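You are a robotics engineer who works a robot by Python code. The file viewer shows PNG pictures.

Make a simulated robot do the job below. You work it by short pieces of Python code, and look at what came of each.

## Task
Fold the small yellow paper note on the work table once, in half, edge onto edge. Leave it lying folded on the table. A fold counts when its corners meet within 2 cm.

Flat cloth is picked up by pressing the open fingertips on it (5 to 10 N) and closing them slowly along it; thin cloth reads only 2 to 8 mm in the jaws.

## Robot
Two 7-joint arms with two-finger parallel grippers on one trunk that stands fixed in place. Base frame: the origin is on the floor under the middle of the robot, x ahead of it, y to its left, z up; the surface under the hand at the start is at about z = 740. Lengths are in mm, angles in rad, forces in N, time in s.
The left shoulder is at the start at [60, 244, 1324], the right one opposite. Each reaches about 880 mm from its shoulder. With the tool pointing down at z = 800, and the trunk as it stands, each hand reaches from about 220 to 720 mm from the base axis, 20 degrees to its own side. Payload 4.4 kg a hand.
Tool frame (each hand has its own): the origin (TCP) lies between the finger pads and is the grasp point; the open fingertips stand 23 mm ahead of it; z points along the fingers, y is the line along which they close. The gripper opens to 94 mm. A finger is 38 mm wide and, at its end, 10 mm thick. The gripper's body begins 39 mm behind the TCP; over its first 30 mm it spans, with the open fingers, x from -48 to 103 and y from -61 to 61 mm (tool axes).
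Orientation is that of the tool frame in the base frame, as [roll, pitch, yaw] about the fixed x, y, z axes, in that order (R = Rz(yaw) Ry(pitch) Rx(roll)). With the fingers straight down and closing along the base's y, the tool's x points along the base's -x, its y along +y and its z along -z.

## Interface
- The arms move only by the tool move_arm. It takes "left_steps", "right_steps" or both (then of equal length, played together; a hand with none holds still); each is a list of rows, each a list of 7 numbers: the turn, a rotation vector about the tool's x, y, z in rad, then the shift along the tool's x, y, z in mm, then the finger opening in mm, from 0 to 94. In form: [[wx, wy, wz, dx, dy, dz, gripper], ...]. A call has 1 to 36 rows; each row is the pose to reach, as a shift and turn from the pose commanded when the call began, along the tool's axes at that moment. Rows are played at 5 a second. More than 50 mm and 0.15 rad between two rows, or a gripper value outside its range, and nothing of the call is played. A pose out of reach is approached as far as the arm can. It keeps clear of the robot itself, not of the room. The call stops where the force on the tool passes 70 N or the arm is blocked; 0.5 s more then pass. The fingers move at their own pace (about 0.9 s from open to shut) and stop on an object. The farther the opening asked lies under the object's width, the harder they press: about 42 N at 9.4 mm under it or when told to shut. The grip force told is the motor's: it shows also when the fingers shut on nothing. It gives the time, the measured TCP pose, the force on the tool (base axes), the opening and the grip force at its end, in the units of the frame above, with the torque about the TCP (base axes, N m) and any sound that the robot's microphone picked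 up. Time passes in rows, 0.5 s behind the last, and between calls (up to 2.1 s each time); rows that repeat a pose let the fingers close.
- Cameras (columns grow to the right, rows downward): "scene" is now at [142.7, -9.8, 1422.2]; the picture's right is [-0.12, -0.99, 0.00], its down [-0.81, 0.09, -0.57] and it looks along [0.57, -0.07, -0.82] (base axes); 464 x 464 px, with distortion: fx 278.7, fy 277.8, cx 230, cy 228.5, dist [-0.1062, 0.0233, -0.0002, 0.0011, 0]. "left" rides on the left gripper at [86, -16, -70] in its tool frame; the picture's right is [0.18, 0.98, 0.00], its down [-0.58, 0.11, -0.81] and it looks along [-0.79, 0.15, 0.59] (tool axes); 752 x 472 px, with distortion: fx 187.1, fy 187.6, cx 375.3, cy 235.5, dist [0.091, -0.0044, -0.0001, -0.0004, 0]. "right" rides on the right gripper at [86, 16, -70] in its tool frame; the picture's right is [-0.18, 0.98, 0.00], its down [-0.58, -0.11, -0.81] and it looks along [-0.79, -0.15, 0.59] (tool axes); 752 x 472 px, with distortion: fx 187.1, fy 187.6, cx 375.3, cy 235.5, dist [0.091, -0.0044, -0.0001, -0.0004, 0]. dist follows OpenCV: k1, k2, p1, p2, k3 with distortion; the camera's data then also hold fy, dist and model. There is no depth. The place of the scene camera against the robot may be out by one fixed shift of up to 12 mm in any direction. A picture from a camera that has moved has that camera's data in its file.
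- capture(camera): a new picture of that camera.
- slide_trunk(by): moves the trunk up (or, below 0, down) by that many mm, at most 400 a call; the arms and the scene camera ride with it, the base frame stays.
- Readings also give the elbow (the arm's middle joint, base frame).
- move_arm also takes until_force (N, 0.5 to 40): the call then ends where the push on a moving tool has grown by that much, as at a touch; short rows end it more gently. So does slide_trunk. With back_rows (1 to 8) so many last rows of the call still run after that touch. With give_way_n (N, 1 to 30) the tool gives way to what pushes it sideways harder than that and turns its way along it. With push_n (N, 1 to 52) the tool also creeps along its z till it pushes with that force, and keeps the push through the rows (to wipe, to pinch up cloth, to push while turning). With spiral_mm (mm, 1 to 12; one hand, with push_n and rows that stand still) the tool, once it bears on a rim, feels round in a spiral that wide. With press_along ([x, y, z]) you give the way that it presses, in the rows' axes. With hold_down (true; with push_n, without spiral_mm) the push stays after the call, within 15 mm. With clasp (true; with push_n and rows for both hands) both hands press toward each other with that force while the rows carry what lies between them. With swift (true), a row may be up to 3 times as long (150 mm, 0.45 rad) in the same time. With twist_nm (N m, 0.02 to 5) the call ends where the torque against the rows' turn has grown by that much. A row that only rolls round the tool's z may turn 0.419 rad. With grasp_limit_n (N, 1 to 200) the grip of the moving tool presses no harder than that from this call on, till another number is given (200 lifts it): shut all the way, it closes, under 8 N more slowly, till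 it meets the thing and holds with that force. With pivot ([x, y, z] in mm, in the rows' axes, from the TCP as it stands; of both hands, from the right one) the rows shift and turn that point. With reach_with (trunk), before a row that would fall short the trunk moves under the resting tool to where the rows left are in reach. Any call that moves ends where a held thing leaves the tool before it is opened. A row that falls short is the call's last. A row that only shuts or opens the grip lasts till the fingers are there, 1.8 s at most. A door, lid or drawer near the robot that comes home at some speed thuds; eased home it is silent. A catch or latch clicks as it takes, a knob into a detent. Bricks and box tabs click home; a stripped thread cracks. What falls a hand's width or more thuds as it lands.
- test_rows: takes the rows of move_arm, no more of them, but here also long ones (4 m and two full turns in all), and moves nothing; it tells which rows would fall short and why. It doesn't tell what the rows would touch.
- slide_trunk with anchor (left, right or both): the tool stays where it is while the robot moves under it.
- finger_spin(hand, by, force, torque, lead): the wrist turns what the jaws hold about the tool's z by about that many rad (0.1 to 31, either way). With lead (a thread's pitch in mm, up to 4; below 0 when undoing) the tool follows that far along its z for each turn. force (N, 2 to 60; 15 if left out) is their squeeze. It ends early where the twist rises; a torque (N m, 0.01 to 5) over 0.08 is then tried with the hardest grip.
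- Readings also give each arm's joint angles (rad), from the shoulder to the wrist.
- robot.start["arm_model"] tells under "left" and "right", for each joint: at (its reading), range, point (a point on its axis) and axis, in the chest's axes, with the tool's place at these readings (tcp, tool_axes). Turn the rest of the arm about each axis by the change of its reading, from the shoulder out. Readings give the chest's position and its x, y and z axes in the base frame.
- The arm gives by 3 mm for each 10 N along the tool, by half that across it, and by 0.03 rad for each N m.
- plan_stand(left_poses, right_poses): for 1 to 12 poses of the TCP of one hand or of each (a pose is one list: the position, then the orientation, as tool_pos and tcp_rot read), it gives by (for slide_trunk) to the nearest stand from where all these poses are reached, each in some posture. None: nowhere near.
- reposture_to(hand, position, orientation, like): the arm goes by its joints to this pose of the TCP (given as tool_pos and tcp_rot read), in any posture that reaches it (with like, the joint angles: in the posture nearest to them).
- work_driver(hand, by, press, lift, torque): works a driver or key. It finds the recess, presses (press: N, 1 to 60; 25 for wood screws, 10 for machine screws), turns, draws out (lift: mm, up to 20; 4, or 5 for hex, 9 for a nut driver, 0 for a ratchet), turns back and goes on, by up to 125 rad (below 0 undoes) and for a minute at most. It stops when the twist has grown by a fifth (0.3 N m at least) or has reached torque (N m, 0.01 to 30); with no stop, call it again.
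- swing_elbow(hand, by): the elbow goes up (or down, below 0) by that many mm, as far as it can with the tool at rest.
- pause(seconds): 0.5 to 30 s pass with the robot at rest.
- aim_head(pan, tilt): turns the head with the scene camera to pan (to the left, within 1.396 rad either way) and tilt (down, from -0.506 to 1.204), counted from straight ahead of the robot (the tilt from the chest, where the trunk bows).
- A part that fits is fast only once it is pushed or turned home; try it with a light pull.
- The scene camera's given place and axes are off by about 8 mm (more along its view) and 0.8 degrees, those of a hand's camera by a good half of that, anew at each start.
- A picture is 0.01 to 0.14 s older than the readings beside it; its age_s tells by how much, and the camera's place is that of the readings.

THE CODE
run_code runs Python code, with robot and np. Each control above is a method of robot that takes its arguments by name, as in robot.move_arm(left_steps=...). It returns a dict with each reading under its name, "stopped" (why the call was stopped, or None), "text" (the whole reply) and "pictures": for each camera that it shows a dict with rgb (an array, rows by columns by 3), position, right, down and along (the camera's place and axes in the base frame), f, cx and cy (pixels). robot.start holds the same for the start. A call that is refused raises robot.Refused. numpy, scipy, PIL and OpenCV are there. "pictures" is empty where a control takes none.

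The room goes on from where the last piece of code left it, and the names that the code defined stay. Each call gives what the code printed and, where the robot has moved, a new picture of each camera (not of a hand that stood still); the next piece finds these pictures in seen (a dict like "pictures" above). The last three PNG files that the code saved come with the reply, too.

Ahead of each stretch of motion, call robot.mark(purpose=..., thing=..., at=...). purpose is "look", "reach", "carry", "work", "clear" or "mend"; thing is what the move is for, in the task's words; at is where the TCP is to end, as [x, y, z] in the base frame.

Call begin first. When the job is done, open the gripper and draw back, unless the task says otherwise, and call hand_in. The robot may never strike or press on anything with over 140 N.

Request:
begin()

```text
The code runs in /workdir/runs/start0.
t: 0.0
left_tool_pos: [581.1, 308.6, 899.8]
left_tcp_rot: [3.14, 0.0, 3.141]
left_force: [0.8, -0.4, -0.3]
left_ft_torque: [0.01, -0.02, -0.02]
left_finger_gap: 93.9
left_gripper_force: 0.1
left_joint angles: [0.421, 0.305, -0.047, 1.422, 0.333, -1.81, 0.127]
left_elbow: [239.6, 339.0, 1011.2]
right_tool_pos: [565.5, -291.7, 989.3]
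right_tcp_rot: [3.141, 0.0, -3.141]
right_force: [0.7, 0.0, 0.5]
right_ft_torque: [-0.01, 0.02, -0.01]
right_finger_gap: 94.0
right_gripper_force: 0.1
right_joint angles: [0.819, 0.997, -0.991, 1.67, 1.234, -1.442, 0.778]
right_elbow: [300.5, -508.0, 1209.1]
trunk travel left (down, up): [-330.0, 58.0]
chest position: [29.6, -0.1, 1322.7]
chest axes: [[1.0, 0.0004, -0.0046], [-0.0004, 1.0, 0.0], [0.0046, 0.0, 1.0]]
head pan, tilt: [-0.117, 0.958]
at 0 s; pictures: scene, right, left
```

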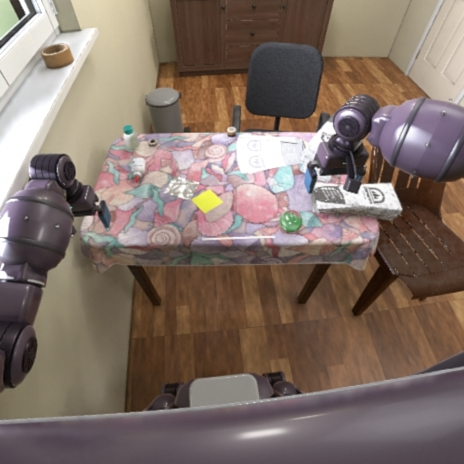

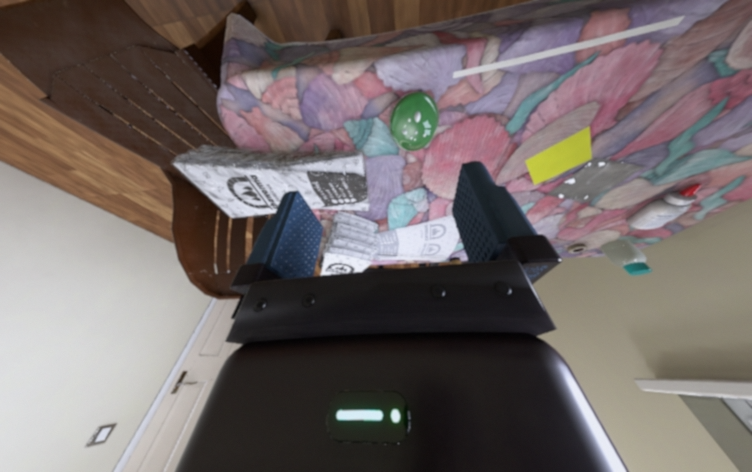

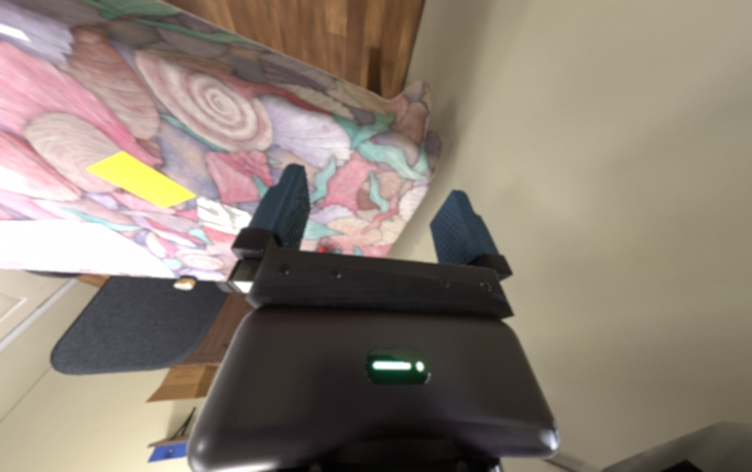

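```python
import cv2, json
from PIL import Image
P=robot.start['pictures']
for k,v in P.items():
    print(k,{a:(b if a!='rgb' else b.shape) for a,b in v.items()})
print(robot.start.keys())
print(robot.start['arm_model'])
im=P['scene']['rgb']
Image.fromarray(im[110:280,70:410]).resize((1360,680),Image.BICUBIC).save('a.png')
Image.fromarray(P['right']['rgb'][0:280,400:752]).resize((1408,1120),Image.BICUBIC).save('b.png')
Image.fromarray(P['left']['rgb'][60:300,0:320]).resize((1280,960),Image.BICUBIC).save('c.png')
```

```text
scene {'position': array([ 142.7,   -9.8, 1422.2]), 'right': array([-0.1157, -0.9933,  0.    ]), 'down': array([-0.8128,  0.0947, -0.5748]), 'along': array([ 0.571 , -0.0665, -0.8183]), 'f': 278.7, 'cx': 230.0, 'cy': 228.5, 'fy': 277.8, 'dist': array([-0.1062,  0.0233, -0.0002,  0.0011,  0.    ]), 'model': 'radial', 'age_s': 0.04, 'rgb': (464, 464, 3)}
right {'position': array([ 478.7, -276.8, 1058.7]), 'right': array([0.1828, 0.9832, 0.0026]), 'down': array([ 0.5814, -0.1102,  0.8062]), 'along': array([ 0.7928, -0.1459, -0.5917]), 'f': 187.1, 'cx': 375.3, 'cy': 235.5, 'fy': 187.6, 'dist': array([ 0.091 , -0.0044, -0.0001, -0.0004,  0.    ]), 'model': 'radial', 'age_s': 0.051, 'rgb': (472, 752, 3)}
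left {'position': array([494.8, 294.5, 969.9]), 'right': array([-1.841e-01,  9.830e-01, -8.000e-04]), 'down': array([0.5811, 0.1094, 0.8064]), 'along': array([ 0.7927,  0.148 , -0.5913]), 'f': 187.1, 'cx': 375.3, 'cy': 235.5, 'fy': 187.6, 'dist': array([ 0.091 , -0.0044, -0.0001, -0.0004,  0.    ]), 'model': 'radial', 'age_s': 0.026, 'rgb': (472, 752, 3)}
dict_keys(['stopped', 'text', 't', 'left_tool_pos', 'left_tcp_rot', 'left_force', 'left_ft_torque', 'left_finger_gap', 'left_gripper_force', 'left_joint angles', 'left_elbow', 'right_tool_pos', 'right_tcp_rot', 'right_force', 'right_ft_torque', 'right_finger_gap', 'right_gripper_force', 'right_joint angles', 'right_elbow', 'trunk travel left (down, up)', 'chest position', 'chest axes', 'head pan, tilt', 'pictures', 'arm_model'])
{'left': {'at': [0.4201, 0.30578, -0.0473, 1.42244, 0.33423, -1.81078, 0.12741], 'range': [[-1.15192, 2.96706], [-0.40143, 2.56563], [-2.56563, 2.56563], [0.03491, 2.51327], [-2.86234, 2.86234], [-2.00713, 2.00713], [-3.00197, 3.00197]], 'point': [[20.0, 170.8, 0.0], [28.9, 244.2, 1.8], [74.7, 275.2, -96.0], [210.5, 342.1, -312.2], [325.4, 337.9, -314.5], [551.6, 309.0, -257.6], [551.9, 309.0, -312.6]], 'axis': [[0.0, -0.9553, -0.2955], [0.9131, -0.1205, 0.3896], [-0.4078, -0.2754, 0.8706], [-0.0408, -0.947, -0.3187], [-0.9624, 0.123, -0.2421], [-0.1266, -0.992, -0.0005], [-0.0046, 0.0001, 1.0]], 'slides': [False, False, False, False, False, False, False], 'tcp': [552.4, 309.0, -419.6], 'tool_axes': [[-1.0, -0.0004, -0.0046], [-0.0004, 1.0, -0.0001], [0.0046, -0.0001, -1.0]]}, 'right': {'at': [0.81926, 0.99693, -0.99082, 1.67098, 1.23412, -1.44182, 0.77824], 'range': [[-1.15192, 2.96706], [-0.40143, 2.56563], [-2.56563, 2.56563], [0.03491, 2.51327], [-2.86234, 2.86234], [-2.00713, 2.00713], [-3.00197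, 3.00197]], 'point': [[20.0, -170.8, 0.0], [36.0, -242.7, 6.6], [98.9, -329.0, -28.2], [270.0, -510.5, -114.6], [368.2, -455.7, -138.7], [534.3, -292.1, -168.2], [534.5, -292.1, -223.2]], 'axis': [[0.0, -0.9553, 0.2955], [-0.6827, -0.2159, -0.698], [0.5603, -0.768, -0.3104], [0.3141, -0.1498, 0.9375], [0.7065, 0.6965, -0.1255], [0.7023, -0.7119, 0.0032], [0.0046, 0.0, -1.0]], 'slides': [False, False, False, False, False, False, False], 'tcp': [535.0, -292.1, -330.2], 'tool_axes': [[-1.0, -0.0004, -0.0046], [-0.0004, 1.0, 0.0], [0.0046, 0.0, -1.0]]}}
at 0 s; pictures: a.png, b.png, c.png
```

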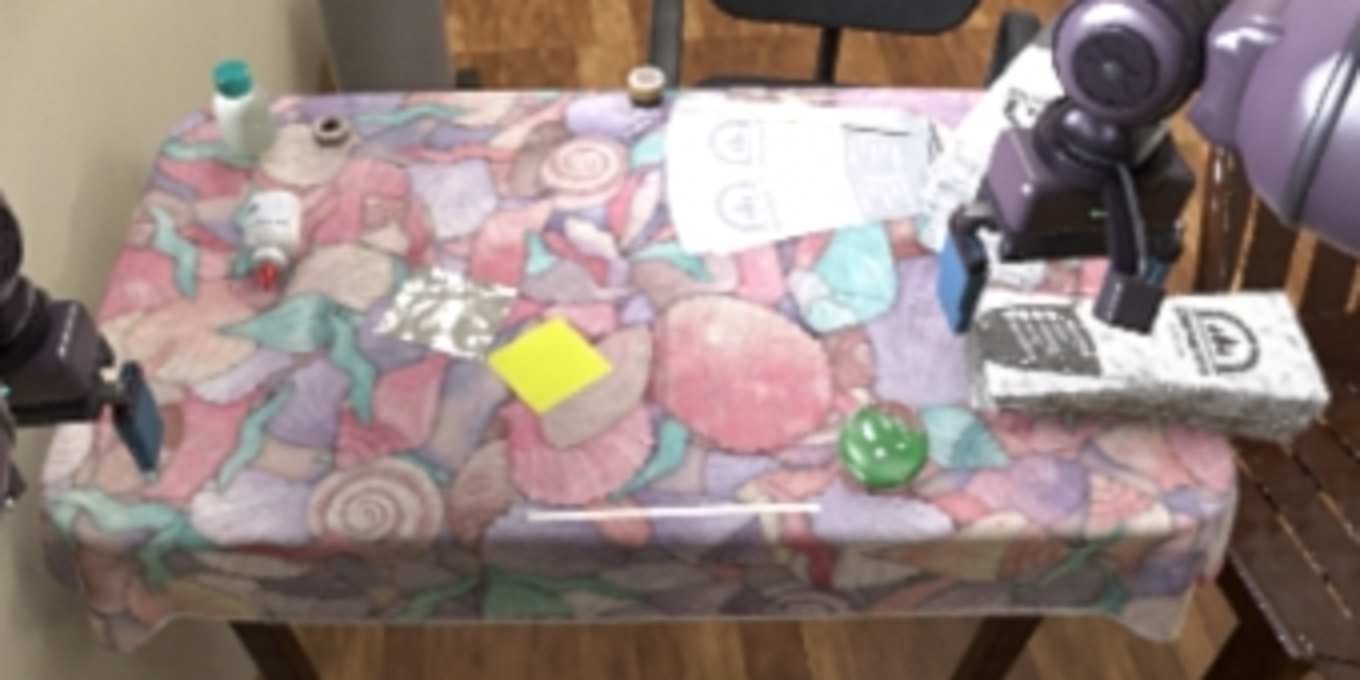

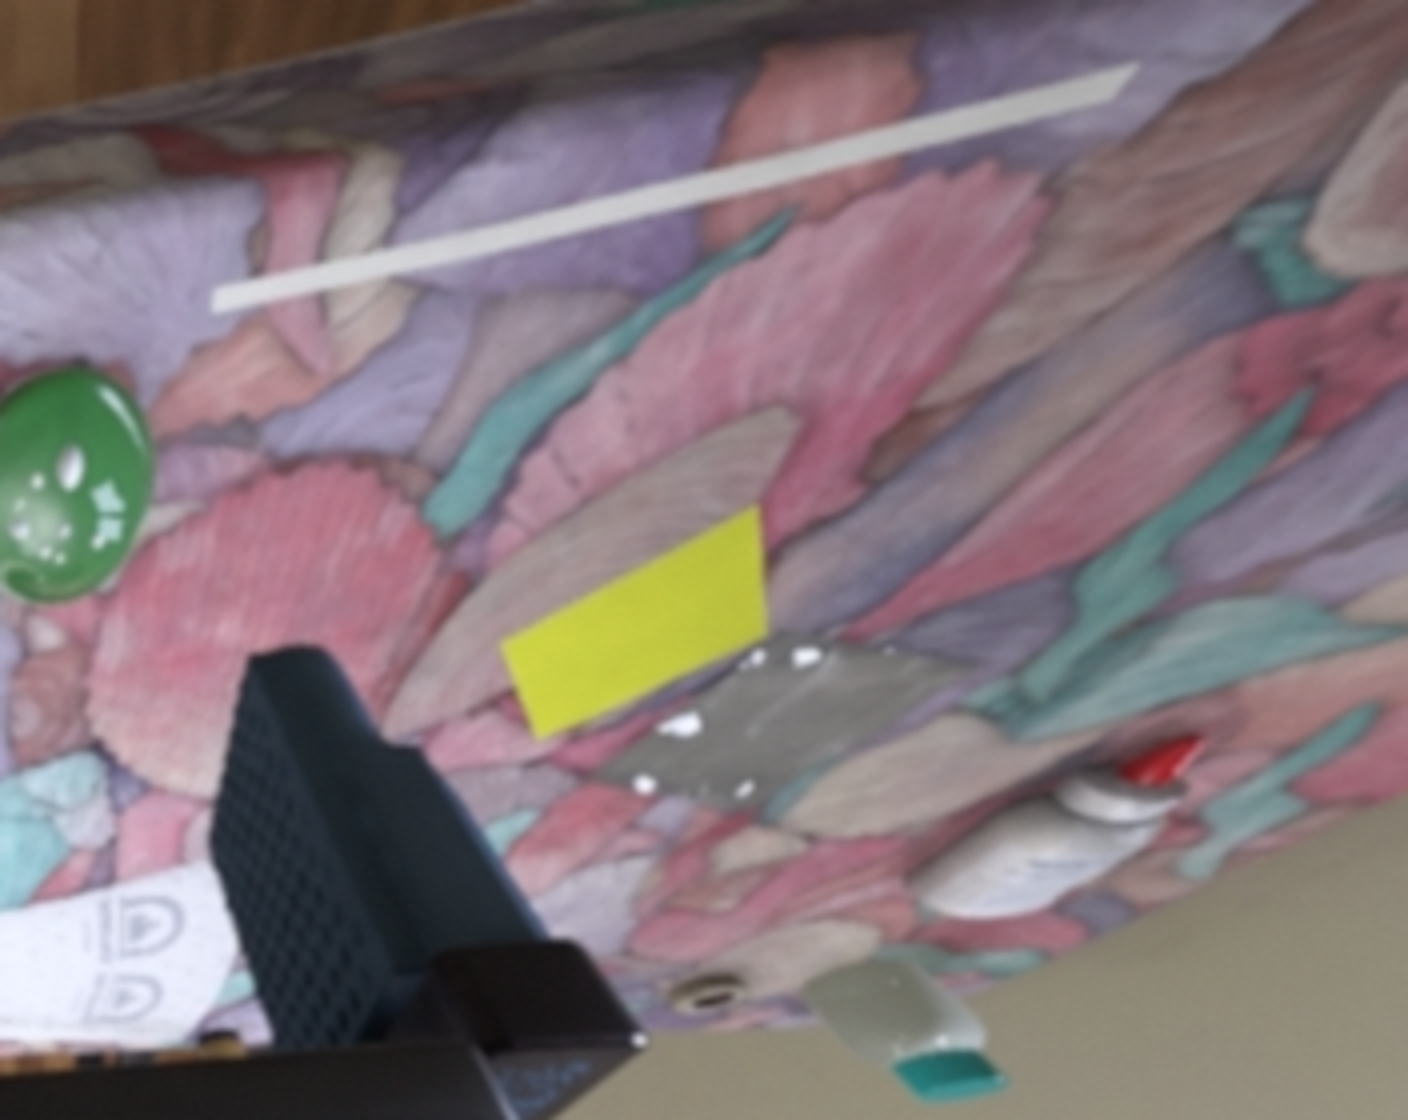

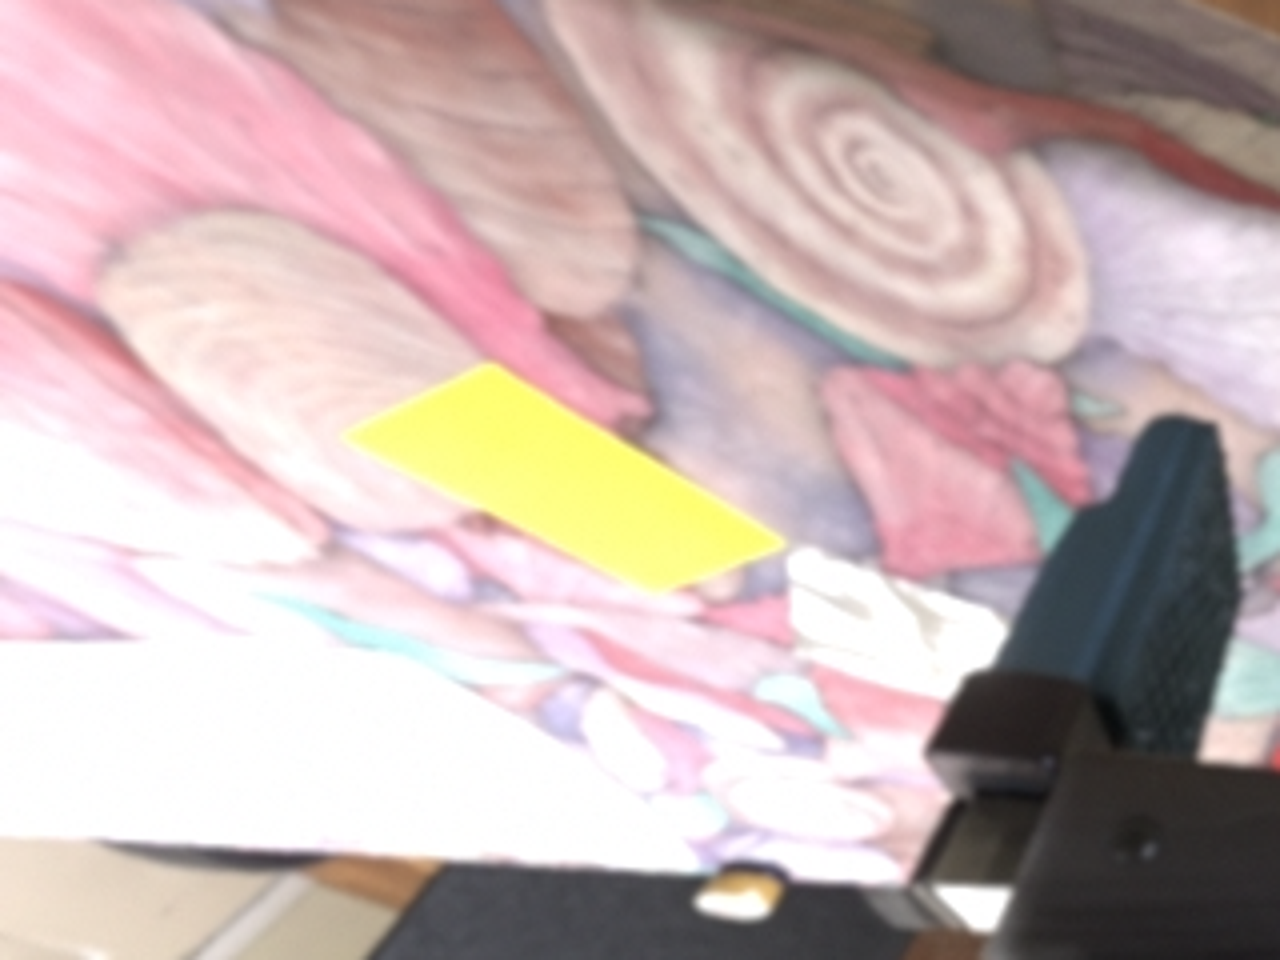

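```python
from scipy.spatial.transform import Rotation as Rot
def Kof(c): return np.array([[c['f'],0,c['cx']],[0,c['fy'],c['cy']],[0,0,1.]])
def ray(c,uv):
    p=cv2.undistortPointsIter(np.array([[uv]],float),Kof(c),np.array(c['dist'],float),None,None,(3,100,1e-9))[0,0]
    d=p[0]*np.array(c['right'])+p[1]*np.array(c['down'])+np.array(c['along'])
    return np.array(c['position'],float),d/np.linalg.norm(d)
def onz(c,uv,z):
    o,d=ray(c,uv); return o+d*(z-o[2])/d[2]
def proj(c,X):
    X=np.atleast_2d(np.array(X,float))-c['position']
    Y=np.stack([X@c['right'],X@c['down'],X@c['along']],1)
    return cv2.projectPoints(Y,np.zeros(3),np.zeros(3),Kof(c),np.array(c['dist'],float))[0][:,0]
def tri(rs):
    A=sum(np.eye(3)-np.outer(d,d) for o,d in rs); b=sum((np.eye(3)-np.outer(d,d))@o for o,d in rs)
    X=np.linalg.solve(A,b); return X,[np.linalg.norm(np.cross(X-o,d)) for o,d in rs]
def uz(p,off,s=4): return ((p[0]+.5)/s-.5+off[0],(p[1]+.5)/s-.5+off[1])
C={'L':[(488,357),(768,634),(787,543)],'F':[(559,316),(538,740),(656,592)],'R':[(612,369),(500,643),(344,436)],'N':[(541,414),(757,505),(490,362)]}
offs=[(70,110),(400,0),(0,60)]; cams=[P['scene'],P['right'],P['left']]
cor={}
np.set_printoptions(precision=1,suppress=True)
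for k,v in C.items():
    rs=[ray(c,uz(p,o)) for c,p,o in zip(cams,v,offs)]
    X,e=tri(rs); cor[k]=X; print(k,X,np.array(e), 'hands only',tri(rs[1:])[0], [onz(c,uz(p,o),740) for c,p,o in zip(cams,v,offs)])
for a,b in ['LF','FR','RN','NL']: print(a,b,np.linalg.norm(cor[a]-cor[b]),np.degrees(np.arctan2(*(cor[b]-cor[a])[[1,0]])))
for n,p in dict(foil1=(375,330),foil2=(420,270),foil3=(518,290),foil4=(480,360),strip1=(530,516),strip2=(820,508),green=(884,450),edge=(680,550),edge2=(300,550),glue=(268,280),paper=(690,250)).items():
    print(n,onz(P['scene'],uz(p,(70,110)),740))
```

```text
L [757.9  53.7 733.9] [8.4 5.2 5.1] hands only [758.1  59.9 734.6] [array([750.2,  44.9, 740. ]), array([753.5,  54.3, 740. ]), array([752.2,  65.2, 740. ])]
F [799.9  -8.9 732.7] [7.6 4.7 4.1] hands only [800.9  -3.9 733.6] [array([788.8, -15.7, 740. ]), array([795.4,  -8.9, 740. ]), array([791.8,   4.6, 740. ])]
R [737.  -49.2 731.7] [6.2 3.9 3.3] hands only [738.1 -45.1 732.7] [array([725.6, -53.8, 740. ]), array([732.2, -50.4, 740. ]), array([730.6, -34.6, 740. ])]
N [694.9  13.  733. ] [7.5 5.  4.4] hands only [695.6  18.9 734. ] [array([686.1,   5.8, 740. ]), array([691.2,  13.2, 740. ]), array([690.8,  25.8, 740. ])]
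L F 75.38243763984012 -56.12473560171198
F R 74.76495845985013 -147.35343718353656
R N 75.11923526337557 124.02826971615481
N L 74.95871692272246 32.85281268284522
foil1 [791.6 137.7 740. ]
foil2 [858.1 100.4 740. ]
foil3 [823.2  16.8 740. ]
foil4 [747.8  51.4 740. ]
strip1 [592.1  19.8 740. ]
strip2 [ 574.5 -192.1  740. ]
green [ 621.  -251.9  740. ]
edge [550.7 -85.  740. ]
edge2 [581.7 187.4 740. ]
glue [863.2 233.2 740. ]
paper [ 854.5 -135.5  740. ]
at 0 s; pictures: none, as the robot has not moved
```

```python
def Rm(rpy): return Rot.from_euler('xyz',rpy).as_matrix()
def rpy(R): return list(Rot.from_matrix(R).as_euler('xyz'))
R0=np.array([[-1,0,0],[0,1,0],[0,0,-1.]])
def Rdown(yaw_deg,tx=0,ty=0): return Rot.from_euler('z',yaw_deg,degrees=True).as_matrix()@R0@Rot.from_euler('x',tx,degrees=True).as_matrix()@Rot.from_euler('y',ty,degrees=True).as_matrix()
def pose(p,R): return [float(a) for a in list(p)+rpy(R)]
for name,ps in dict(down=[pose([748,6,755],Rdown(33.5)),pose([748,6,820],Rdown(33.5))],
    tp=[pose([748,6,755],Rdown(33.5)),pose([748,6,820],Rdown(33.5)),pose([748,6,765],Rdown(33.5,38))],
    tm=[pose([748,6,755],Rdown(33.5)),pose([748,6,820],Rdown(33.5)),pose([748,6,765],Rdown(33.5,-38))]).items():
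    print(name,robot.plan_stand(right_poses=ps)['text'])
print(Rdown(33.5,38)[:,2]*10)
print('left',robot.plan_stand(left_poses=[pose([748,6,755],Rdown(-56.5)),pose([748,6,820],Rdown(-56.5))])['text'])
Image.fromarray(P['right']['rgb'][140:360,210:580]).resize((1480,880),Image.BICUBIC).point(lambda v:255*(v/255)**0.6).save('a.png')
Image.fromarray(P['left']['rgb'][140:360,210:580]).resize((1480,880),Image.BICUBIC).point(lambda v:255*(v/255)**0.7).save('b.png')
```

```text
down by: -300.0
tp by: -300.0
tm by: -300.0
[ 3.4 -5.1 -7.9]
left by: -300.0
at 0 s; pictures: scene, a.png, b.png
```

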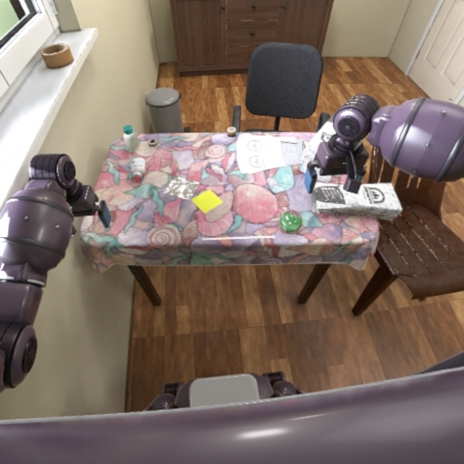

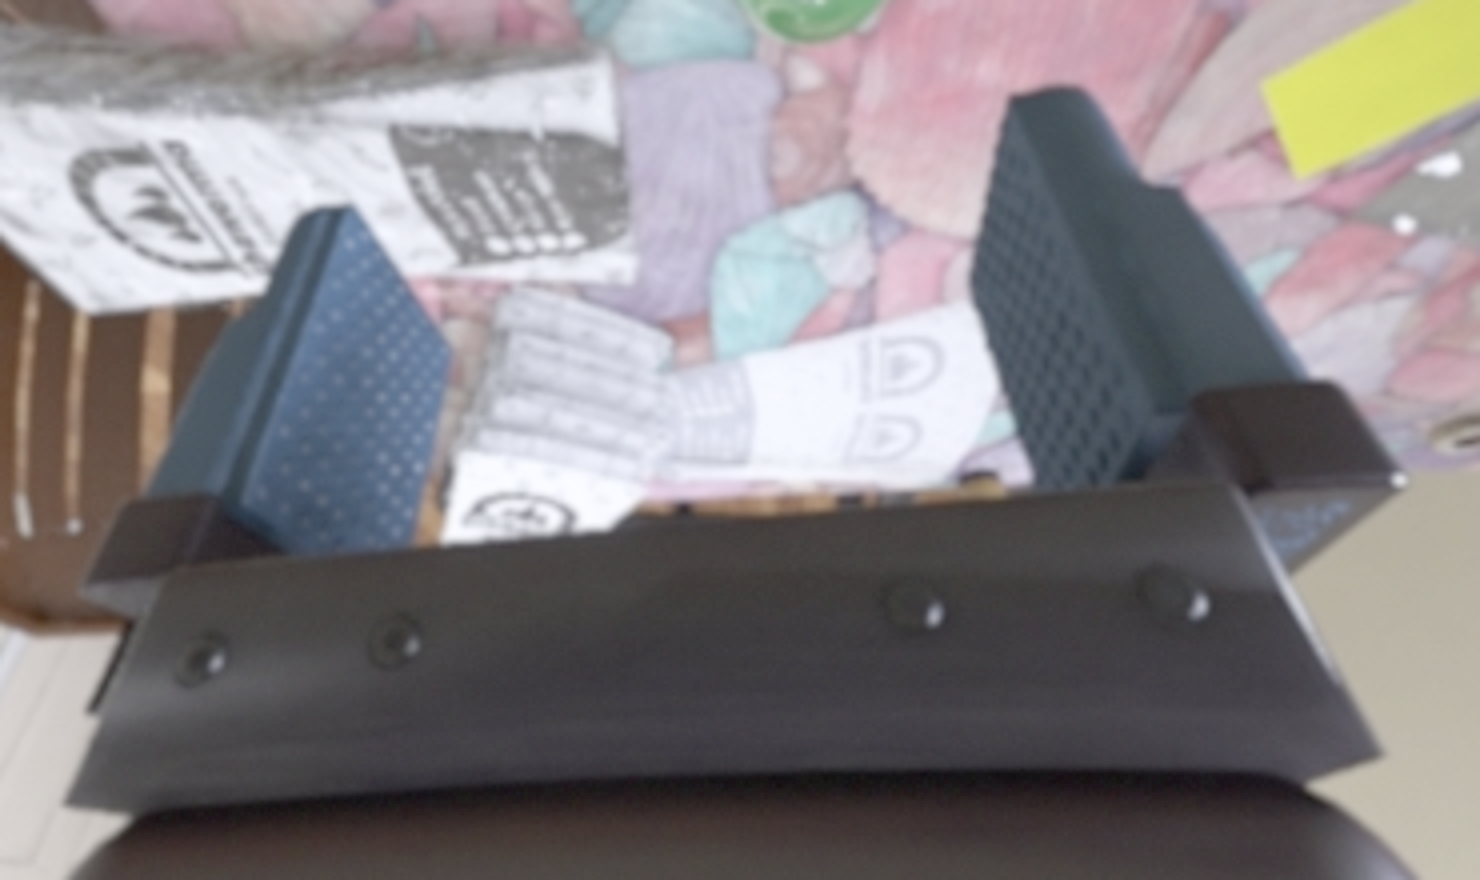

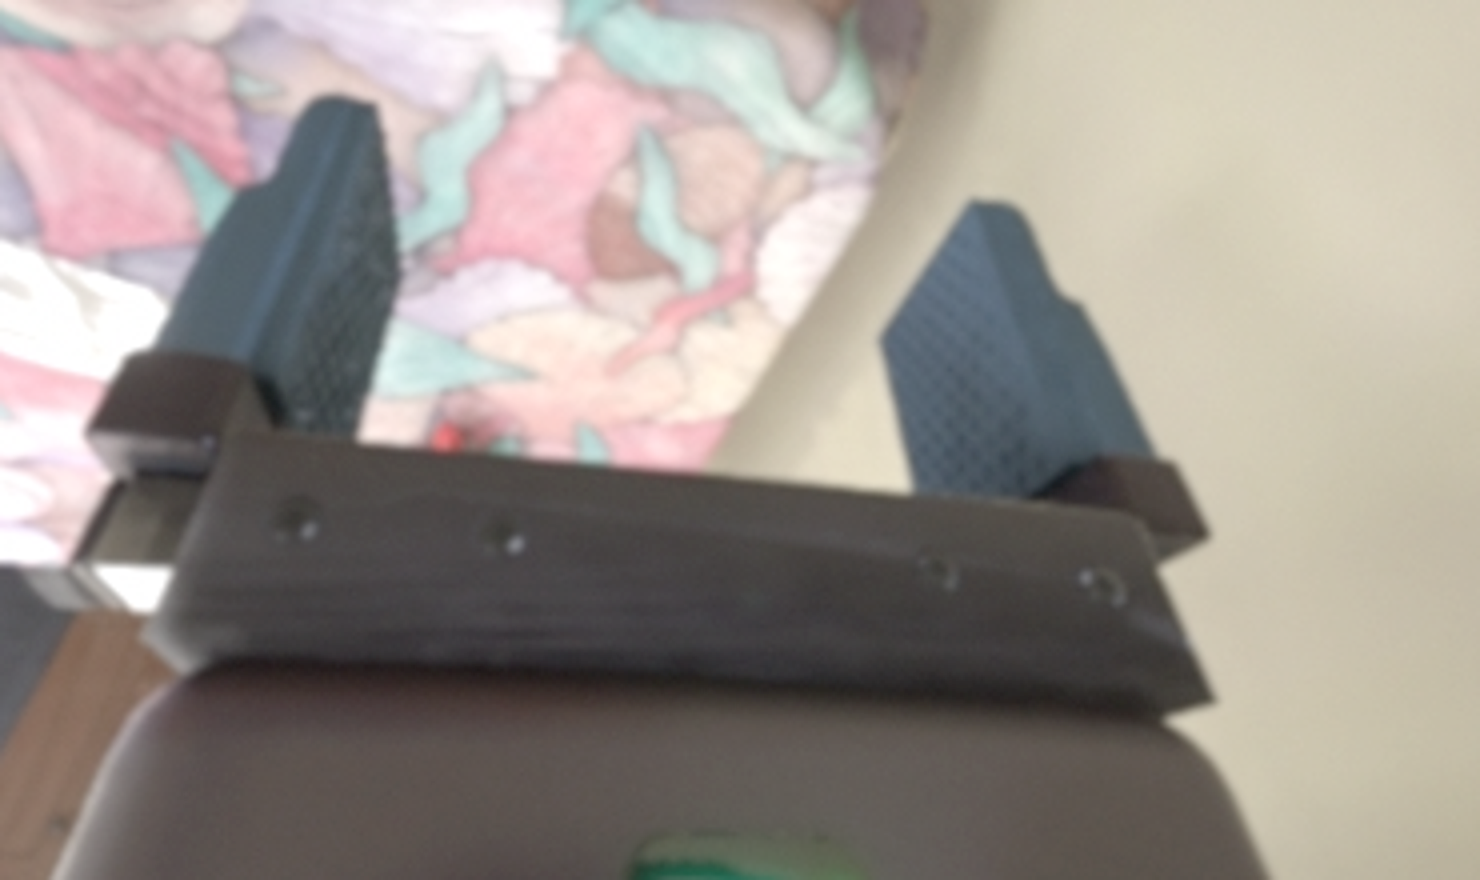

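```python
from scipy.optimize import least_squares
AM=robot.start['arm_model']
def fk(side,q,chest,axes=None):
    m=AM[side]; R=np.eye(3); t=np.zeros(3); pts=[]
    for i in range(7):
        p=np.array(m['point'][i]); a=np.array(m['axis'][i]); a=a/np.linalg.norm(a)
        pts.append(R@p+t)
        Ri=Rot.from_rotvec(a*(q[i]-m['at'][i])).as_matrix()
        t=R@(p-Ri@p)+t; R=R@Ri
    A=np.array(robot.start['chest axes'] if axes is None else axes).T
    return A@(R@np.array(m['tcp'])+t)+chest, A@R@np.array(m['tool_axes']).T, [A@p+chest for p in pts]
def ik(side,p,R,chest,q0,axes=None):
    rg=np.array(AM[side]['range'])
    def f(q):
        a,b,_=fk(side,q,chest,axes)
        return np.r_[a-p,300*Rot.from_matrix(b@R.T).as_rotvec(),0.5*(q-q0)]
    s=least_squares(f,np.clip(q0,rg[:,0]+.04,rg[:,1]-.04),bounds=(rg[:,0]+.03,rg[:,1]-.03))
    return s.x,np.linalg.norm(s.fun[:6])
ch=np.array(robot.start['chest position']); qr=np.array(robot.start['right_joint angles']); ql=np.array(robot.start['left_joint angles'])
np.set_printoptions(precision=2,suppress=True)
for dz in [0,-100,-150,-200,-250,-300]:
    for nm,p,R in [('dn',[748,6,755],Rdown(33.5)),('hi',[748,6,820],Rdown(33.5)),('+38',[748,6,765],Rdown(33.5,38)),('-38',[748,6,765],Rdown(33.5,-38))]:
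        q,e=ik('right',np.array(p),R,ch+[0,0,dz],qr); print(dz,nm,round(e,1),q,fk('right',q,ch+[0,0,dz])[2][3])
    q,e=ik('left',np.array(robot.start['left_tool_pos']),R0,ch+[0,0,dz],ql); print('   left',round(e,1),q,fk('left',q,ch+[0,0,dz])[2][3])
print([onz(P['scene'],p,0) for p in [(128,400),(133,310),(160,70)]])
print(robot.test_rows(right_steps=[[0,0,-0.585,-182,298,200,68]])['text'])
```

```text
0 dn 101.7 [ 1.11 -0.06 -1.54  0.18  1.56 -0.9  -0.12] [ 372.46 -130.83 1141.47]
0 hi 73.0 [ 1.19 -0.05 -1.5   0.18  1.57 -1.   -0.13] [ 385.5  -125.98 1166.82]
0 +38 99.8 [ 1.08 -0.17 -1.55  0.18  0.75 -1.    0.38] [ 350.56  -96.34 1131.37]
0 -38 132.7 [ 1.09  0.04 -1.54  0.18  2.29 -1.09 -0.53] [ 383.17 -168.52 1140.71]
   left 0.0 [ 0.42  0.3  -0.05  1.42  0.33 -1.81  0.13] [ 239.5   341.43 1009.88]
-100 dn 59.4 [ 1.23 -0.05 -1.52  0.18  1.62 -1.06 -0.13] [ 392.1  -123.5  1081.57]
-100 hi 37.4 [ 1.31 -0.03 -1.47  0.18  1.61 -1.16 -0.14] [ 403.16 -119.32 1110.69]
-100 +38 55.0 [ 1.21 -0.17 -1.56  0.18  0.87 -1.13  0.3 ] [ 368.77  -84.58 1069.62]
-100 -38 91.0 [ 1.2   0.06 -1.52  0.18  2.31 -1.24 -0.47] [ 402.75 -165.27 1078.14]
   left 0.0 [ 0.51  0.49 -0.16  1.59  0.59 -1.98  0.32] [264.68 396.34 949.38]
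-150 dn 42.0 [ 1.29 -0.04 -1.48  0.18  1.61 -1.14 -0.14] [ 400.76 -120.23 1053.77]
-150 hi 23.5 [ 1.38 -0.02 -1.45  0.18  1.63 -1.25 -0.14] [ 410.42 -116.54 1084.55]
-150 +38 36.3 [ 1.28 -0.17 -1.54  0.18  0.91 -1.2   0.26] [ 377.11  -79.28 1041.12]
-150 -38 73.5 [ 1.25  0.08 -1.43  0.18  2.23 -1.31 -0.44] [ 411.47 -163.69 1048.79]
   left 0.0 [ 0.59  0.65 -0.29  1.65  0.83 -1.98  0.49] [282.36 441.02 944.83]
-200 dn 27.4 [ 1.36 -0.03 -1.46  0.18  1.63 -1.22 -0.14] [ 408.37 -117.33 1027.27]
-200 hi 12.5 [ 1.44 -0.01 -1.41  0.18  1.62 -1.33 -0.14] [ 416.37 -114.23 1059.43]
-200 +38 20.1 [ 1.35 -0.16 -1.54  0.18  0.96 -1.27  0.22] [ 384.68  -74.56 1014.1 ]
-200 -38 58.5 [ 1.31  0.09 -1.42  0.18  2.25 -1.38 -0.41] [ 419.28 -162.18 1020.76]
   left 0.0 [ 0.68  0.78 -0.38  1.69  1.02 -1.98  0.6 ] [298.34 469.25 940.57]
-250 dn 15.5 [ 1.42 -0.01 -1.42  0.18  1.62 -1.3  -0.14] [ 414.73 -114.87 1001.87]
-250 hi 4.4 [ 1.5   0.01 -1.29  0.18  1.53 -1.42 -0.14] [ 420.88 -112.51 1035.06]
-250 +38 6.7 [ 1.42 -0.15 -1.5   0.18  0.97 -1.34  0.17] [391.27 -70.56 988.38]
-250 -38 46.0 [ 1.37  0.11 -1.41  0.18  2.25 -1.45 -0.37] [ 425.98 -160.8   993.85]
   left 0.0 [ 0.79  0.88 -0.44  1.71  1.17 -1.98  0.68] [311.66 487.97 936.55]
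-300 dn 6.5 [ 1.49  0.   -1.34  0.18  1.58 -1.39 -0.14] [ 419.68 -112.95  977.32]
-300 hi 0.0 [ 1.52  0.06 -1.01  0.28  1.27 -1.53 -0.1 ] [ 428.98 -128.54 1005.58]
-300 +38 0.0 [ 1.46 -0.03 -1.37  0.4   0.88 -1.48  0.22] [ 413.49 -103.67  964.29]
-300 -38 36.1 [ 1.43  0.12 -1.39  0.18  2.26 -1.52 -0.34] [ 431.39 -159.61  967.92]
   left 0.0 [ 0.9   0.96 -0.51  1.71  1.31 -1.98  0.73] [321.94 500.01 932.75]
[array([243.95, 443.6 ,   0.  ]), array([671.11, 443.72,   0.  ]), array([3381.8 ,  401.66,    0.  ])]
right hand would fall short: row 1 (row 1: the arm is stretched; short by 113.0 mm and 0.157 rad; the last pose is in reach with the trunk moved by -200.0 mm; with reach_with the robot looks for a place from which the rows are in reach)
at 0 s; pictures: scene
```

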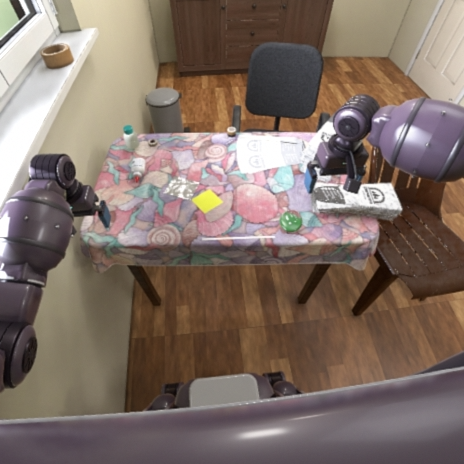

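```python
for x in [690,710,730,750,770,790,810,830,860]:
    print(x,[robot.plan_stand(left_poses=[pose([x,6,z],Rdown(33.5))])['text'] for z in (755,800,850,900)])
cmd={'left':(np.array(robot.start['left_tool_pos']),Rm(robot.start['left_tcp_rot'])),'right':(np.array(robot.start['right_tool_pos']),Rm(robot.start['right_tcp_rot']))}
def rows_from(base,poses):
    p0,Rb=base
    return [[float(a) for a in np.r_[Rot.from_matrix(Rb.T@R).as_rotvec(),Rb.T@(np.array(p)-p0),g]] for p,R,g in poses]
def interp(a,b,n,ease=True):
    out=[]
    for i in range(1,n+1):
        s=i/n
        if ease: s=0.5*s+0.5*(3*s*s-2*s**3)
        R=a[1]@Rot.from_rotvec(s*Rot.from_matrix(a[1].T@b[1]).as_rotvec()).as_matrix()
        out.append((np.array(a[0])*(1-s)+np.array(b[0])*s,R,a[2]*(1-s)+b[2]*s))
    return out
for tgt in [(680,70,900),(670,80,900),(660,80,890)]:
    ps=interp((*cmd['left'],94),(np.array(tgt),Rdown(33.5),69),8)
    print(tgt,robot.test_rows(left_steps=rows_from(cmd['left'],ps))['text'])
```

```text
690 ['by: -300.0', 'by: -300.0', 'by: -200.0', 'by: -200.0']
710 ['by: -300.0', 'by: -300.0', 'by: -300.0', 'by: -300.0']
730 ['by: -300.0', 'by: -300.0', 'by: -300.0', 'by: -300.0']
750 ['by: -300.0', 'by: -300.0', 'by: -300.0', 'by: -300.0']
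770 ['by: -300.0', 'by: -300.0', 'by: -300.0', 'by: -300.0']
790 ['by: -300.0', 'by: -300.0', 'by: -300.0', 'by: -300.0']
810 ['by: -300.0', 'by: -300.0', 'by: -300.0', 'by: -300.0']
830 ['by: -300.0', 'by: -300.0', 'by: -300.0', 'by: -300.0']
860 ['by: -300.0', 'by: -300.0', 'by: -300.0', 'by: -300.0']
(680, 70, 900) every row is in reach
(670, 80, 900) every row is in reach
(660, 80, 890) every row is in reach
at 0 s; pictures: scene
```

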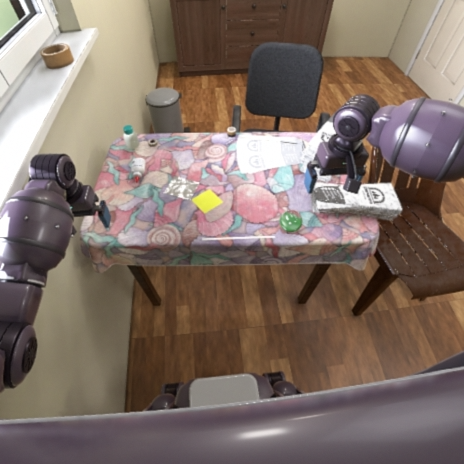

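```python
def show(r,side='left'):
    print('t',r['t'],'stopped',r['stopped'],'pos',r[side+'_tool_pos'],'rot',r[side+'_tcp_rot'],'F',r[side+'_force'],'T',r[side+'_ft_torque'],'gap',r[side+'_finger_gap'],'gf',r[side+'_gripper_force'],'elb',r[side+'_elbow'])
gap={'left':94}
def go(ps,side='left',**kw):
    r=robot.move_arm(**{side+'_steps':rows_from(cmd[side],ps)},**kw)
    cmd[side]=(np.array(ps[-1][0],float),ps[-1][1]); gap[side]=ps[-1][2]
    show(r,side); return r
def cur(side='left'): return (*cmd[side],gap[side])
robot.mark(purpose='reach',thing='yellow paper note',at=[680,70,900])
r=go(interp(cur(),(np.array([680,70,900]),Rdown(33.5),69),8))
r=robot.slide_trunk(by=-220,anchor='both')
print(r['text'])
```

```text
t 2.5 stopped None pos [680.7, 70.5, 899.4] rot [3.14, 0.003, -2.555] F [-0.4, 0.0, 0.3] T [-0.01, 0.01, 0.0] gap 73.9 gf 0.0 elb [350.0, 171.8, 1089.7]
t: 4.7
left_tool_pos: [680.1, 71.1, 901.8]
left_tcp_rot: [-3.141, 0.004, -2.555]
left_force: [0.0, -0.3, 0.1]
left_ft_torque: [0.02, 0.01, 0.0]
left_finger_gap: 68.9
left_gripper_force: 0.1
left_joint angles: [0.901, -0.054, -0.028, 1.243, 0.052, -1.955, 0.911]
left_elbow: [365.7, 173.4, 962.9]
left hand out of reach, approached as far as the arm can: row 1
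right_tool_pos: [564.5, -291.3, 991.8]
right_tcp_rot: [3.141, 0.002, -3.141]
right_force: [0.2, -0.5, 0.0]
right_ft_torque: [0.0, 0.0, 0.0]
right_finger_gap: 94.0
right_gripper_force: 0.1
right_joint angles: [0.965, 1.171, -0.84, 1.911, 1.368, -1.592, 0.885]
right_elbow: [320.2, -542.0, 1151.7]
trunk travel left (down, up): [-231.0, 157.0]
chest position: [65.0, 0.8, 1222.9]
chest axes: [[0.9903, 0.0, -0.1387], [0.0, 1.0, 0.0], [0.1387, 0.0, 0.9903]]
head pan, tilt: [-0.117, 0.958]
at 5 s; pictures: scene, left
```

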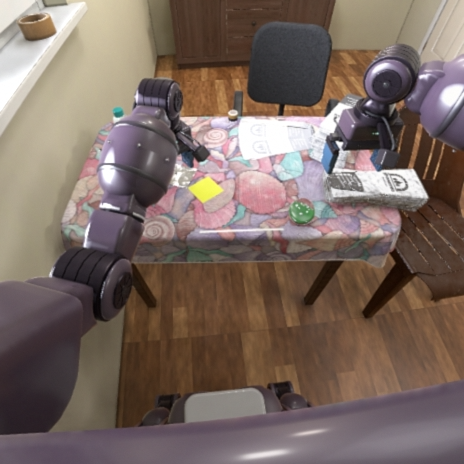

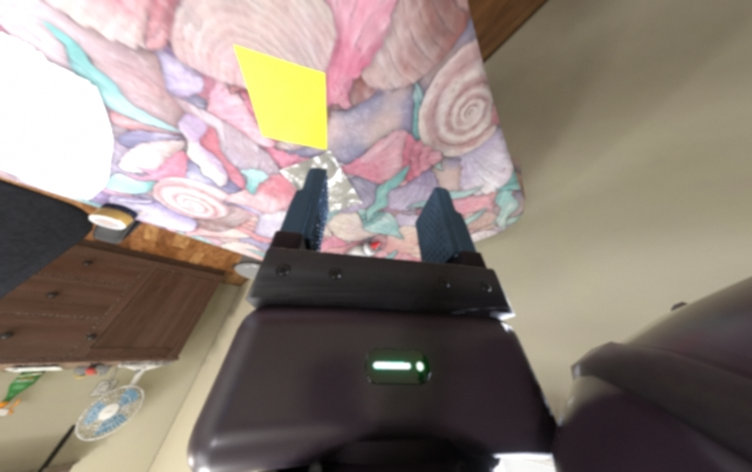

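```python
last=r
def yellow_mask(im):
    f=im.astype(float); return (np.minimum(f[...,0],f[...,1])-f[...,2])
def quad(c,thr=None):
    y=yellow_mask(c['rgb']); ys=cv2.resize(y,None,fx=4,fy=4,interpolation=cv2.INTER_CUBIC)
    top=np.percentile(y[y>70],60); m=(ys>(thr or top*0.5)).astype(np.uint8)
    cs,_=cv2.findContours(m,cv2.RETR_EXTERNAL,cv2.CHAIN_APPROX_NONE); cs=max(cs,key=cv2.contourArea)[:,0]
    return (cs+.5)/4-.5
def plane_pts(c,uvs,z):
    p=cv2.undistortPointsIter(np.array(uvs,float)[:,None],Kof(c),np.array(c['dist'],float),None,None,(3,100,1e-9))[:,0]
    d=p[:,:1]*c['right']+p[:,1:]*c['down']+c['along']
    return c['position']+d*((z-c['position'][2])/d[:,2:])
def fitquad(c,z):
    X=plane_pts(c,quad(c),z)[:,:2]
    bx=cv2.boxPoints(cv2.minAreaRect(X.astype(np.float32))).astype(float)
    for it in range(3):
        ls=[]
        for i in range(4):
            a,b=bx[i],bx[(i+1)%4]; L=np.linalg.norm(b-a); u=(b-a)/L; n=np.array([-u[1],u[0]])
            s=(X-a)@u; k=(s>.12*L)&(s<.88*L)&(abs((X-a)@n)<5)
            m=X[k].mean(0); nn=np.linalg.svd(X[k]-m,full_matrices=False)[2][1]; ls.append((nn,nn@m))
        bx=np.array([np.linalg.solve(np.array([ls[i-1][0],ls[i][0]]),[ls[i-1][1],ls[i][1]]) for i in range(4)])
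    return bx
def rep(c,z):
    b=fitquad(c,z); e=np.roll(b,-1,0)-b
    print('z',z,'ctr',b.mean(0),'sides',np.linalg.norm(e,axis=1),'ang',np.degrees(np.arctan2(e[:,1],e[:,0]))%90); return b
for z in (732,734,736,738):
    rep(seen['left'],z); rep(P['left'],z); rep(P['right'],z); print()
cmd['left']=(np.array(r['left_tool_pos']),Rm(r['left_tcp_rot']))
for tgt in [(748,8,900),(748,8,860),(748,8,820),(748,8,757),(730,25,860),(720,35,860)]:
    ps=interp(cur(),(np.array(tgt),Rdown(33.5),69),5)
    print(tgt,robot.test_rows(left_steps=rows_from(cmd['left'],ps))['text'])
```

```text
z 732 ctr [749.08   6.92] sides [75.95 76.36 76.42 76.03] ang [33.04 32.69 33.29 33.05]
z 732 ctr [750.22   5.27] sides [75.81 76.01 77.58 76.35] ang [33.25 32.23 32.99 33.56]
z 732 ctr [749.96   9.02] sides [77.62 78.84 77.23 74.89] ang [32.41 33.15 35.34 32.81]

z 734 ctr [747.98   6.94] sides [75.31 75.73 75.79 75.4 ] ang [33.04 32.69 33.29 33.05]
z 734 ctr [748.08   7.7 ] sides [75.17 75.38 76.93 75.71] ang [33.25 32.23 32.99 33.56]
z 734 ctr [748.3    7.27] sides [77.14 78.36 76.75 74.43] ang [32.41 33.15 35.34 32.81]

z 736 ctr [746.88   6.96] sides [74.68 75.09 75.15 74.76] ang [33.04 32.69 33.29 33.05]
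z 736 ctr [745.93  10.13] sides [74.53 74.74 76.28 75.07] ang [33.25 32.23 32.99 33.56]
z 736 ctr [746.64   5.52] sides [76.67 77.88 76.28 73.97] ang [32.41 33.15 35.34 32.81]

z 738 ctr [745.78   6.97] sides [74.05 74.45 74.51 74.13] ang [33.04 32.69 33.29 33.05]
z 738 ctr [743.78  12.56] sides [73.9  74.1  75.63 74.43] ang [33.25 32.23 32.99 33.56]
z 738 ctr [744.98   3.77] sides [76.19 77.4  75.81 73.52] ang [32.41 33.15 35.34 32.81]

(748, 8, 900) every row is in reach
(748, 8, 860) every row is in reach
(748, 8, 820) left hand would fall short: row 5 (row 5: the arm is stretched; short by 3.0 mm and 0.0 rad; the last pose is in reach with the trunk moved by -100.0 mm; with reach_with the robot looks for a place from which the rows are in reach)
(748, 8, 757) left hand would fall short: row 4, 5 (row 4: the arm is stretched; short by 7.0 mm and 0.0 rad; the last pose is in reach with the trunk moved by -100.0 mm; with reach_with the robot looks for a place from which the rows are in reach)
(730, 25, 860) every row is in reach
(720, 35, 860) every row is in reach
at 5 s; pictures: scene
```

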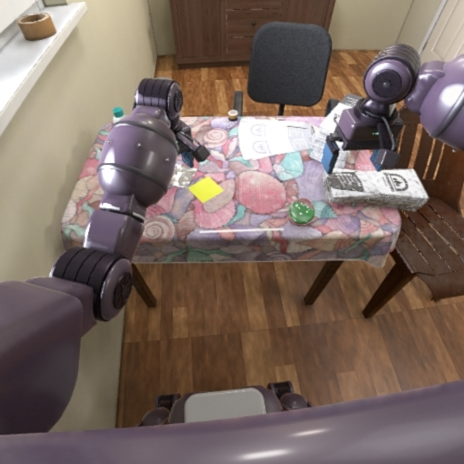

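```python
YAW=33.0
robot.mark(purpose='reach',thing='yellow paper note',at=[748,7,795])
r=go(interp(cur(),(np.array([748,7.2,900]),Rdown(YAW),69),4))
r=robot.slide_trunk(by=-105,anchor='right')
print(r['text'])
```

```text
t 5.8 stopped None pos [748.1, 7.8, 899.0] rot [-3.138, -0.005, -2.562] F [-0.4, 0.1, 0.1] T [-0.01, 0.02, 0.02] gap 68.9 gf 0.2 elb [427.0, 134.1, 1060.3]
t: 8.1
left_tool_pos: [748.2, 6.4, 796.3]
left_tcp_rot: [3.137, -0.003, -2.564]
left_force: [0.6, -0.3, -0.5]
left_ft_torque: [0.01, 0.01, 0.01]
left_finger_gap: 68.9
left_gripper_force: 0.1
left_joint angles: [1.248, -0.105, 0.049, 1.21, -0.063, -1.955, 0.934]
left_elbow: [437.3, 125.2, 856.8]
right_tool_pos: [564.0, -292.9, 991.3]
right_tcp_rot: [3.141, 0.002, -3.141]
right_force: [-0.3, -0.4, 0.8]
right_ft_torque: [-0.02, -0.01, 0.0]
right_finger_gap: 94.0
right_gripper_force: 0.0
right_joint angles: [1.199, 1.447, -0.543, 2.203, 1.616, -1.726, 1.042]
right_elbow: [364.0, -571.7, 1098.0]
trunk travel left (down, up): [-126.0, 262.0]
chest position: [144.9, 0.7, 1119.4]
chest axes: [[0.8984, 0.0, -0.4392], [0.0, 1.0, -0.0001], [0.4392, 0.0001, 0.8984]]
head pan, tilt: [-0.117, 0.958]
at 8 s; pictures: scene, left
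```

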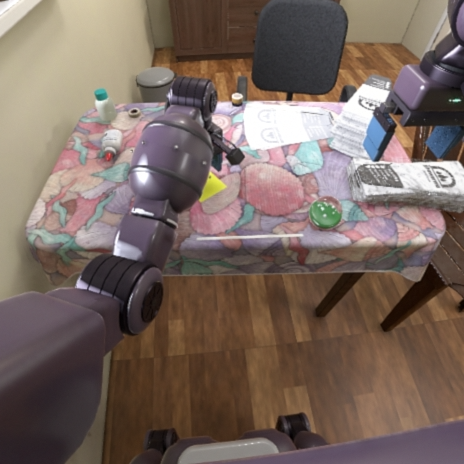

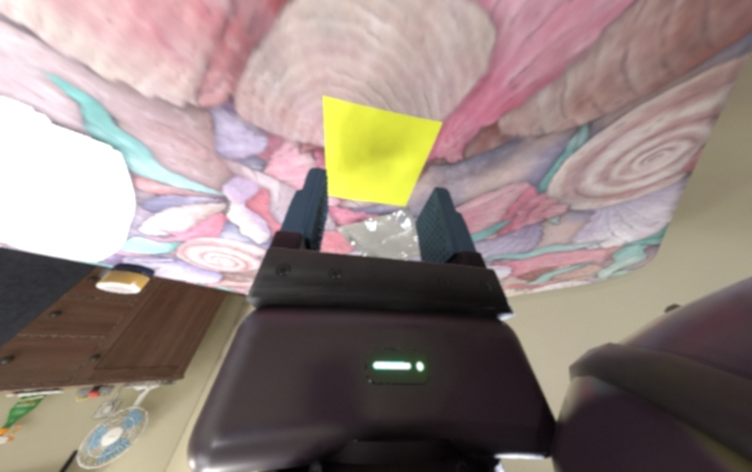

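```python
last=r
c=seen['left']
for z in (732,734,736): b=rep(c,z)
b=fitquad(c,734)
def tool(r,side='left'): return np.array(r[side+'_tool_pos']),Rm(r[side+'_tcp_rot'])
tp,tR=tool(r)
print('note corners in tool',(np.c_[b,np.full(4,734)]-tp)@tR)
def crop(c,box,s,pts=None,name='a.png',gamma=1):
    im=Image.fromarray(c['rgb'][box[1]:box[3],box[0]:box[2]]).resize(((box[2]-box[0])*s,(box[3]-box[1])*s),Image.BICUBIC)
    if gamma!=1: im=im.point(lambda v:255*(v/255)**gamma)
    im=np.array(im)
    if pts is not None:
        for u in proj(c,pts): cv2.circle(im,(int((u[0]-box[0]+.5)*s),int((u[1]-box[1]+.5)*s)),3,(255,0,0),-1)
    Image.fromarray(im).save(name)
g=r['left_finger_gap']/2
pts=[tp+tR@np.array([x,s*y,23]) for x in (19,-19) for s in (1,-1) for y in (g,g+10)]
crop(c,(270,80,490,280),6,pts)
tp0,tR0=tool(robot.start)
pts=[tp0+tR0@np.array([x,s*y,23]) for x in (19,-19) for s in (1,-1) for y in (47,57)]
crop(P['left'],(240,140,500,280),6,pts,'b.png')
cr=robot.capture(camera='right')['pictures']['right']
crop(cr,(440,40,752,280),4,None,'c.png')
```

```text
z 732 ctr [748.59   6.44] sides [76.23 76.54 74.59 74.96] ang [32.82 33.98 34.03 32.74]
z 734 ctr [747.64   5.53] sides [75.09 75.4  73.48 73.84] ang [32.82 33.98 34.03 32.74]
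z 736 ctr [746.69   4.62] sides [73.95 74.25 72.36 72.72] ang [32.82 33.98 34.03 32.74]
note corners in tool [[ 37.89  36.66  62.58]
 [ 38.24 -38.43  62.24]
 [-37.14 -37.26  62.02]
 [-35.95  36.21  62.36]]
at 8 s; pictures: a.png, b.png, c.png
```

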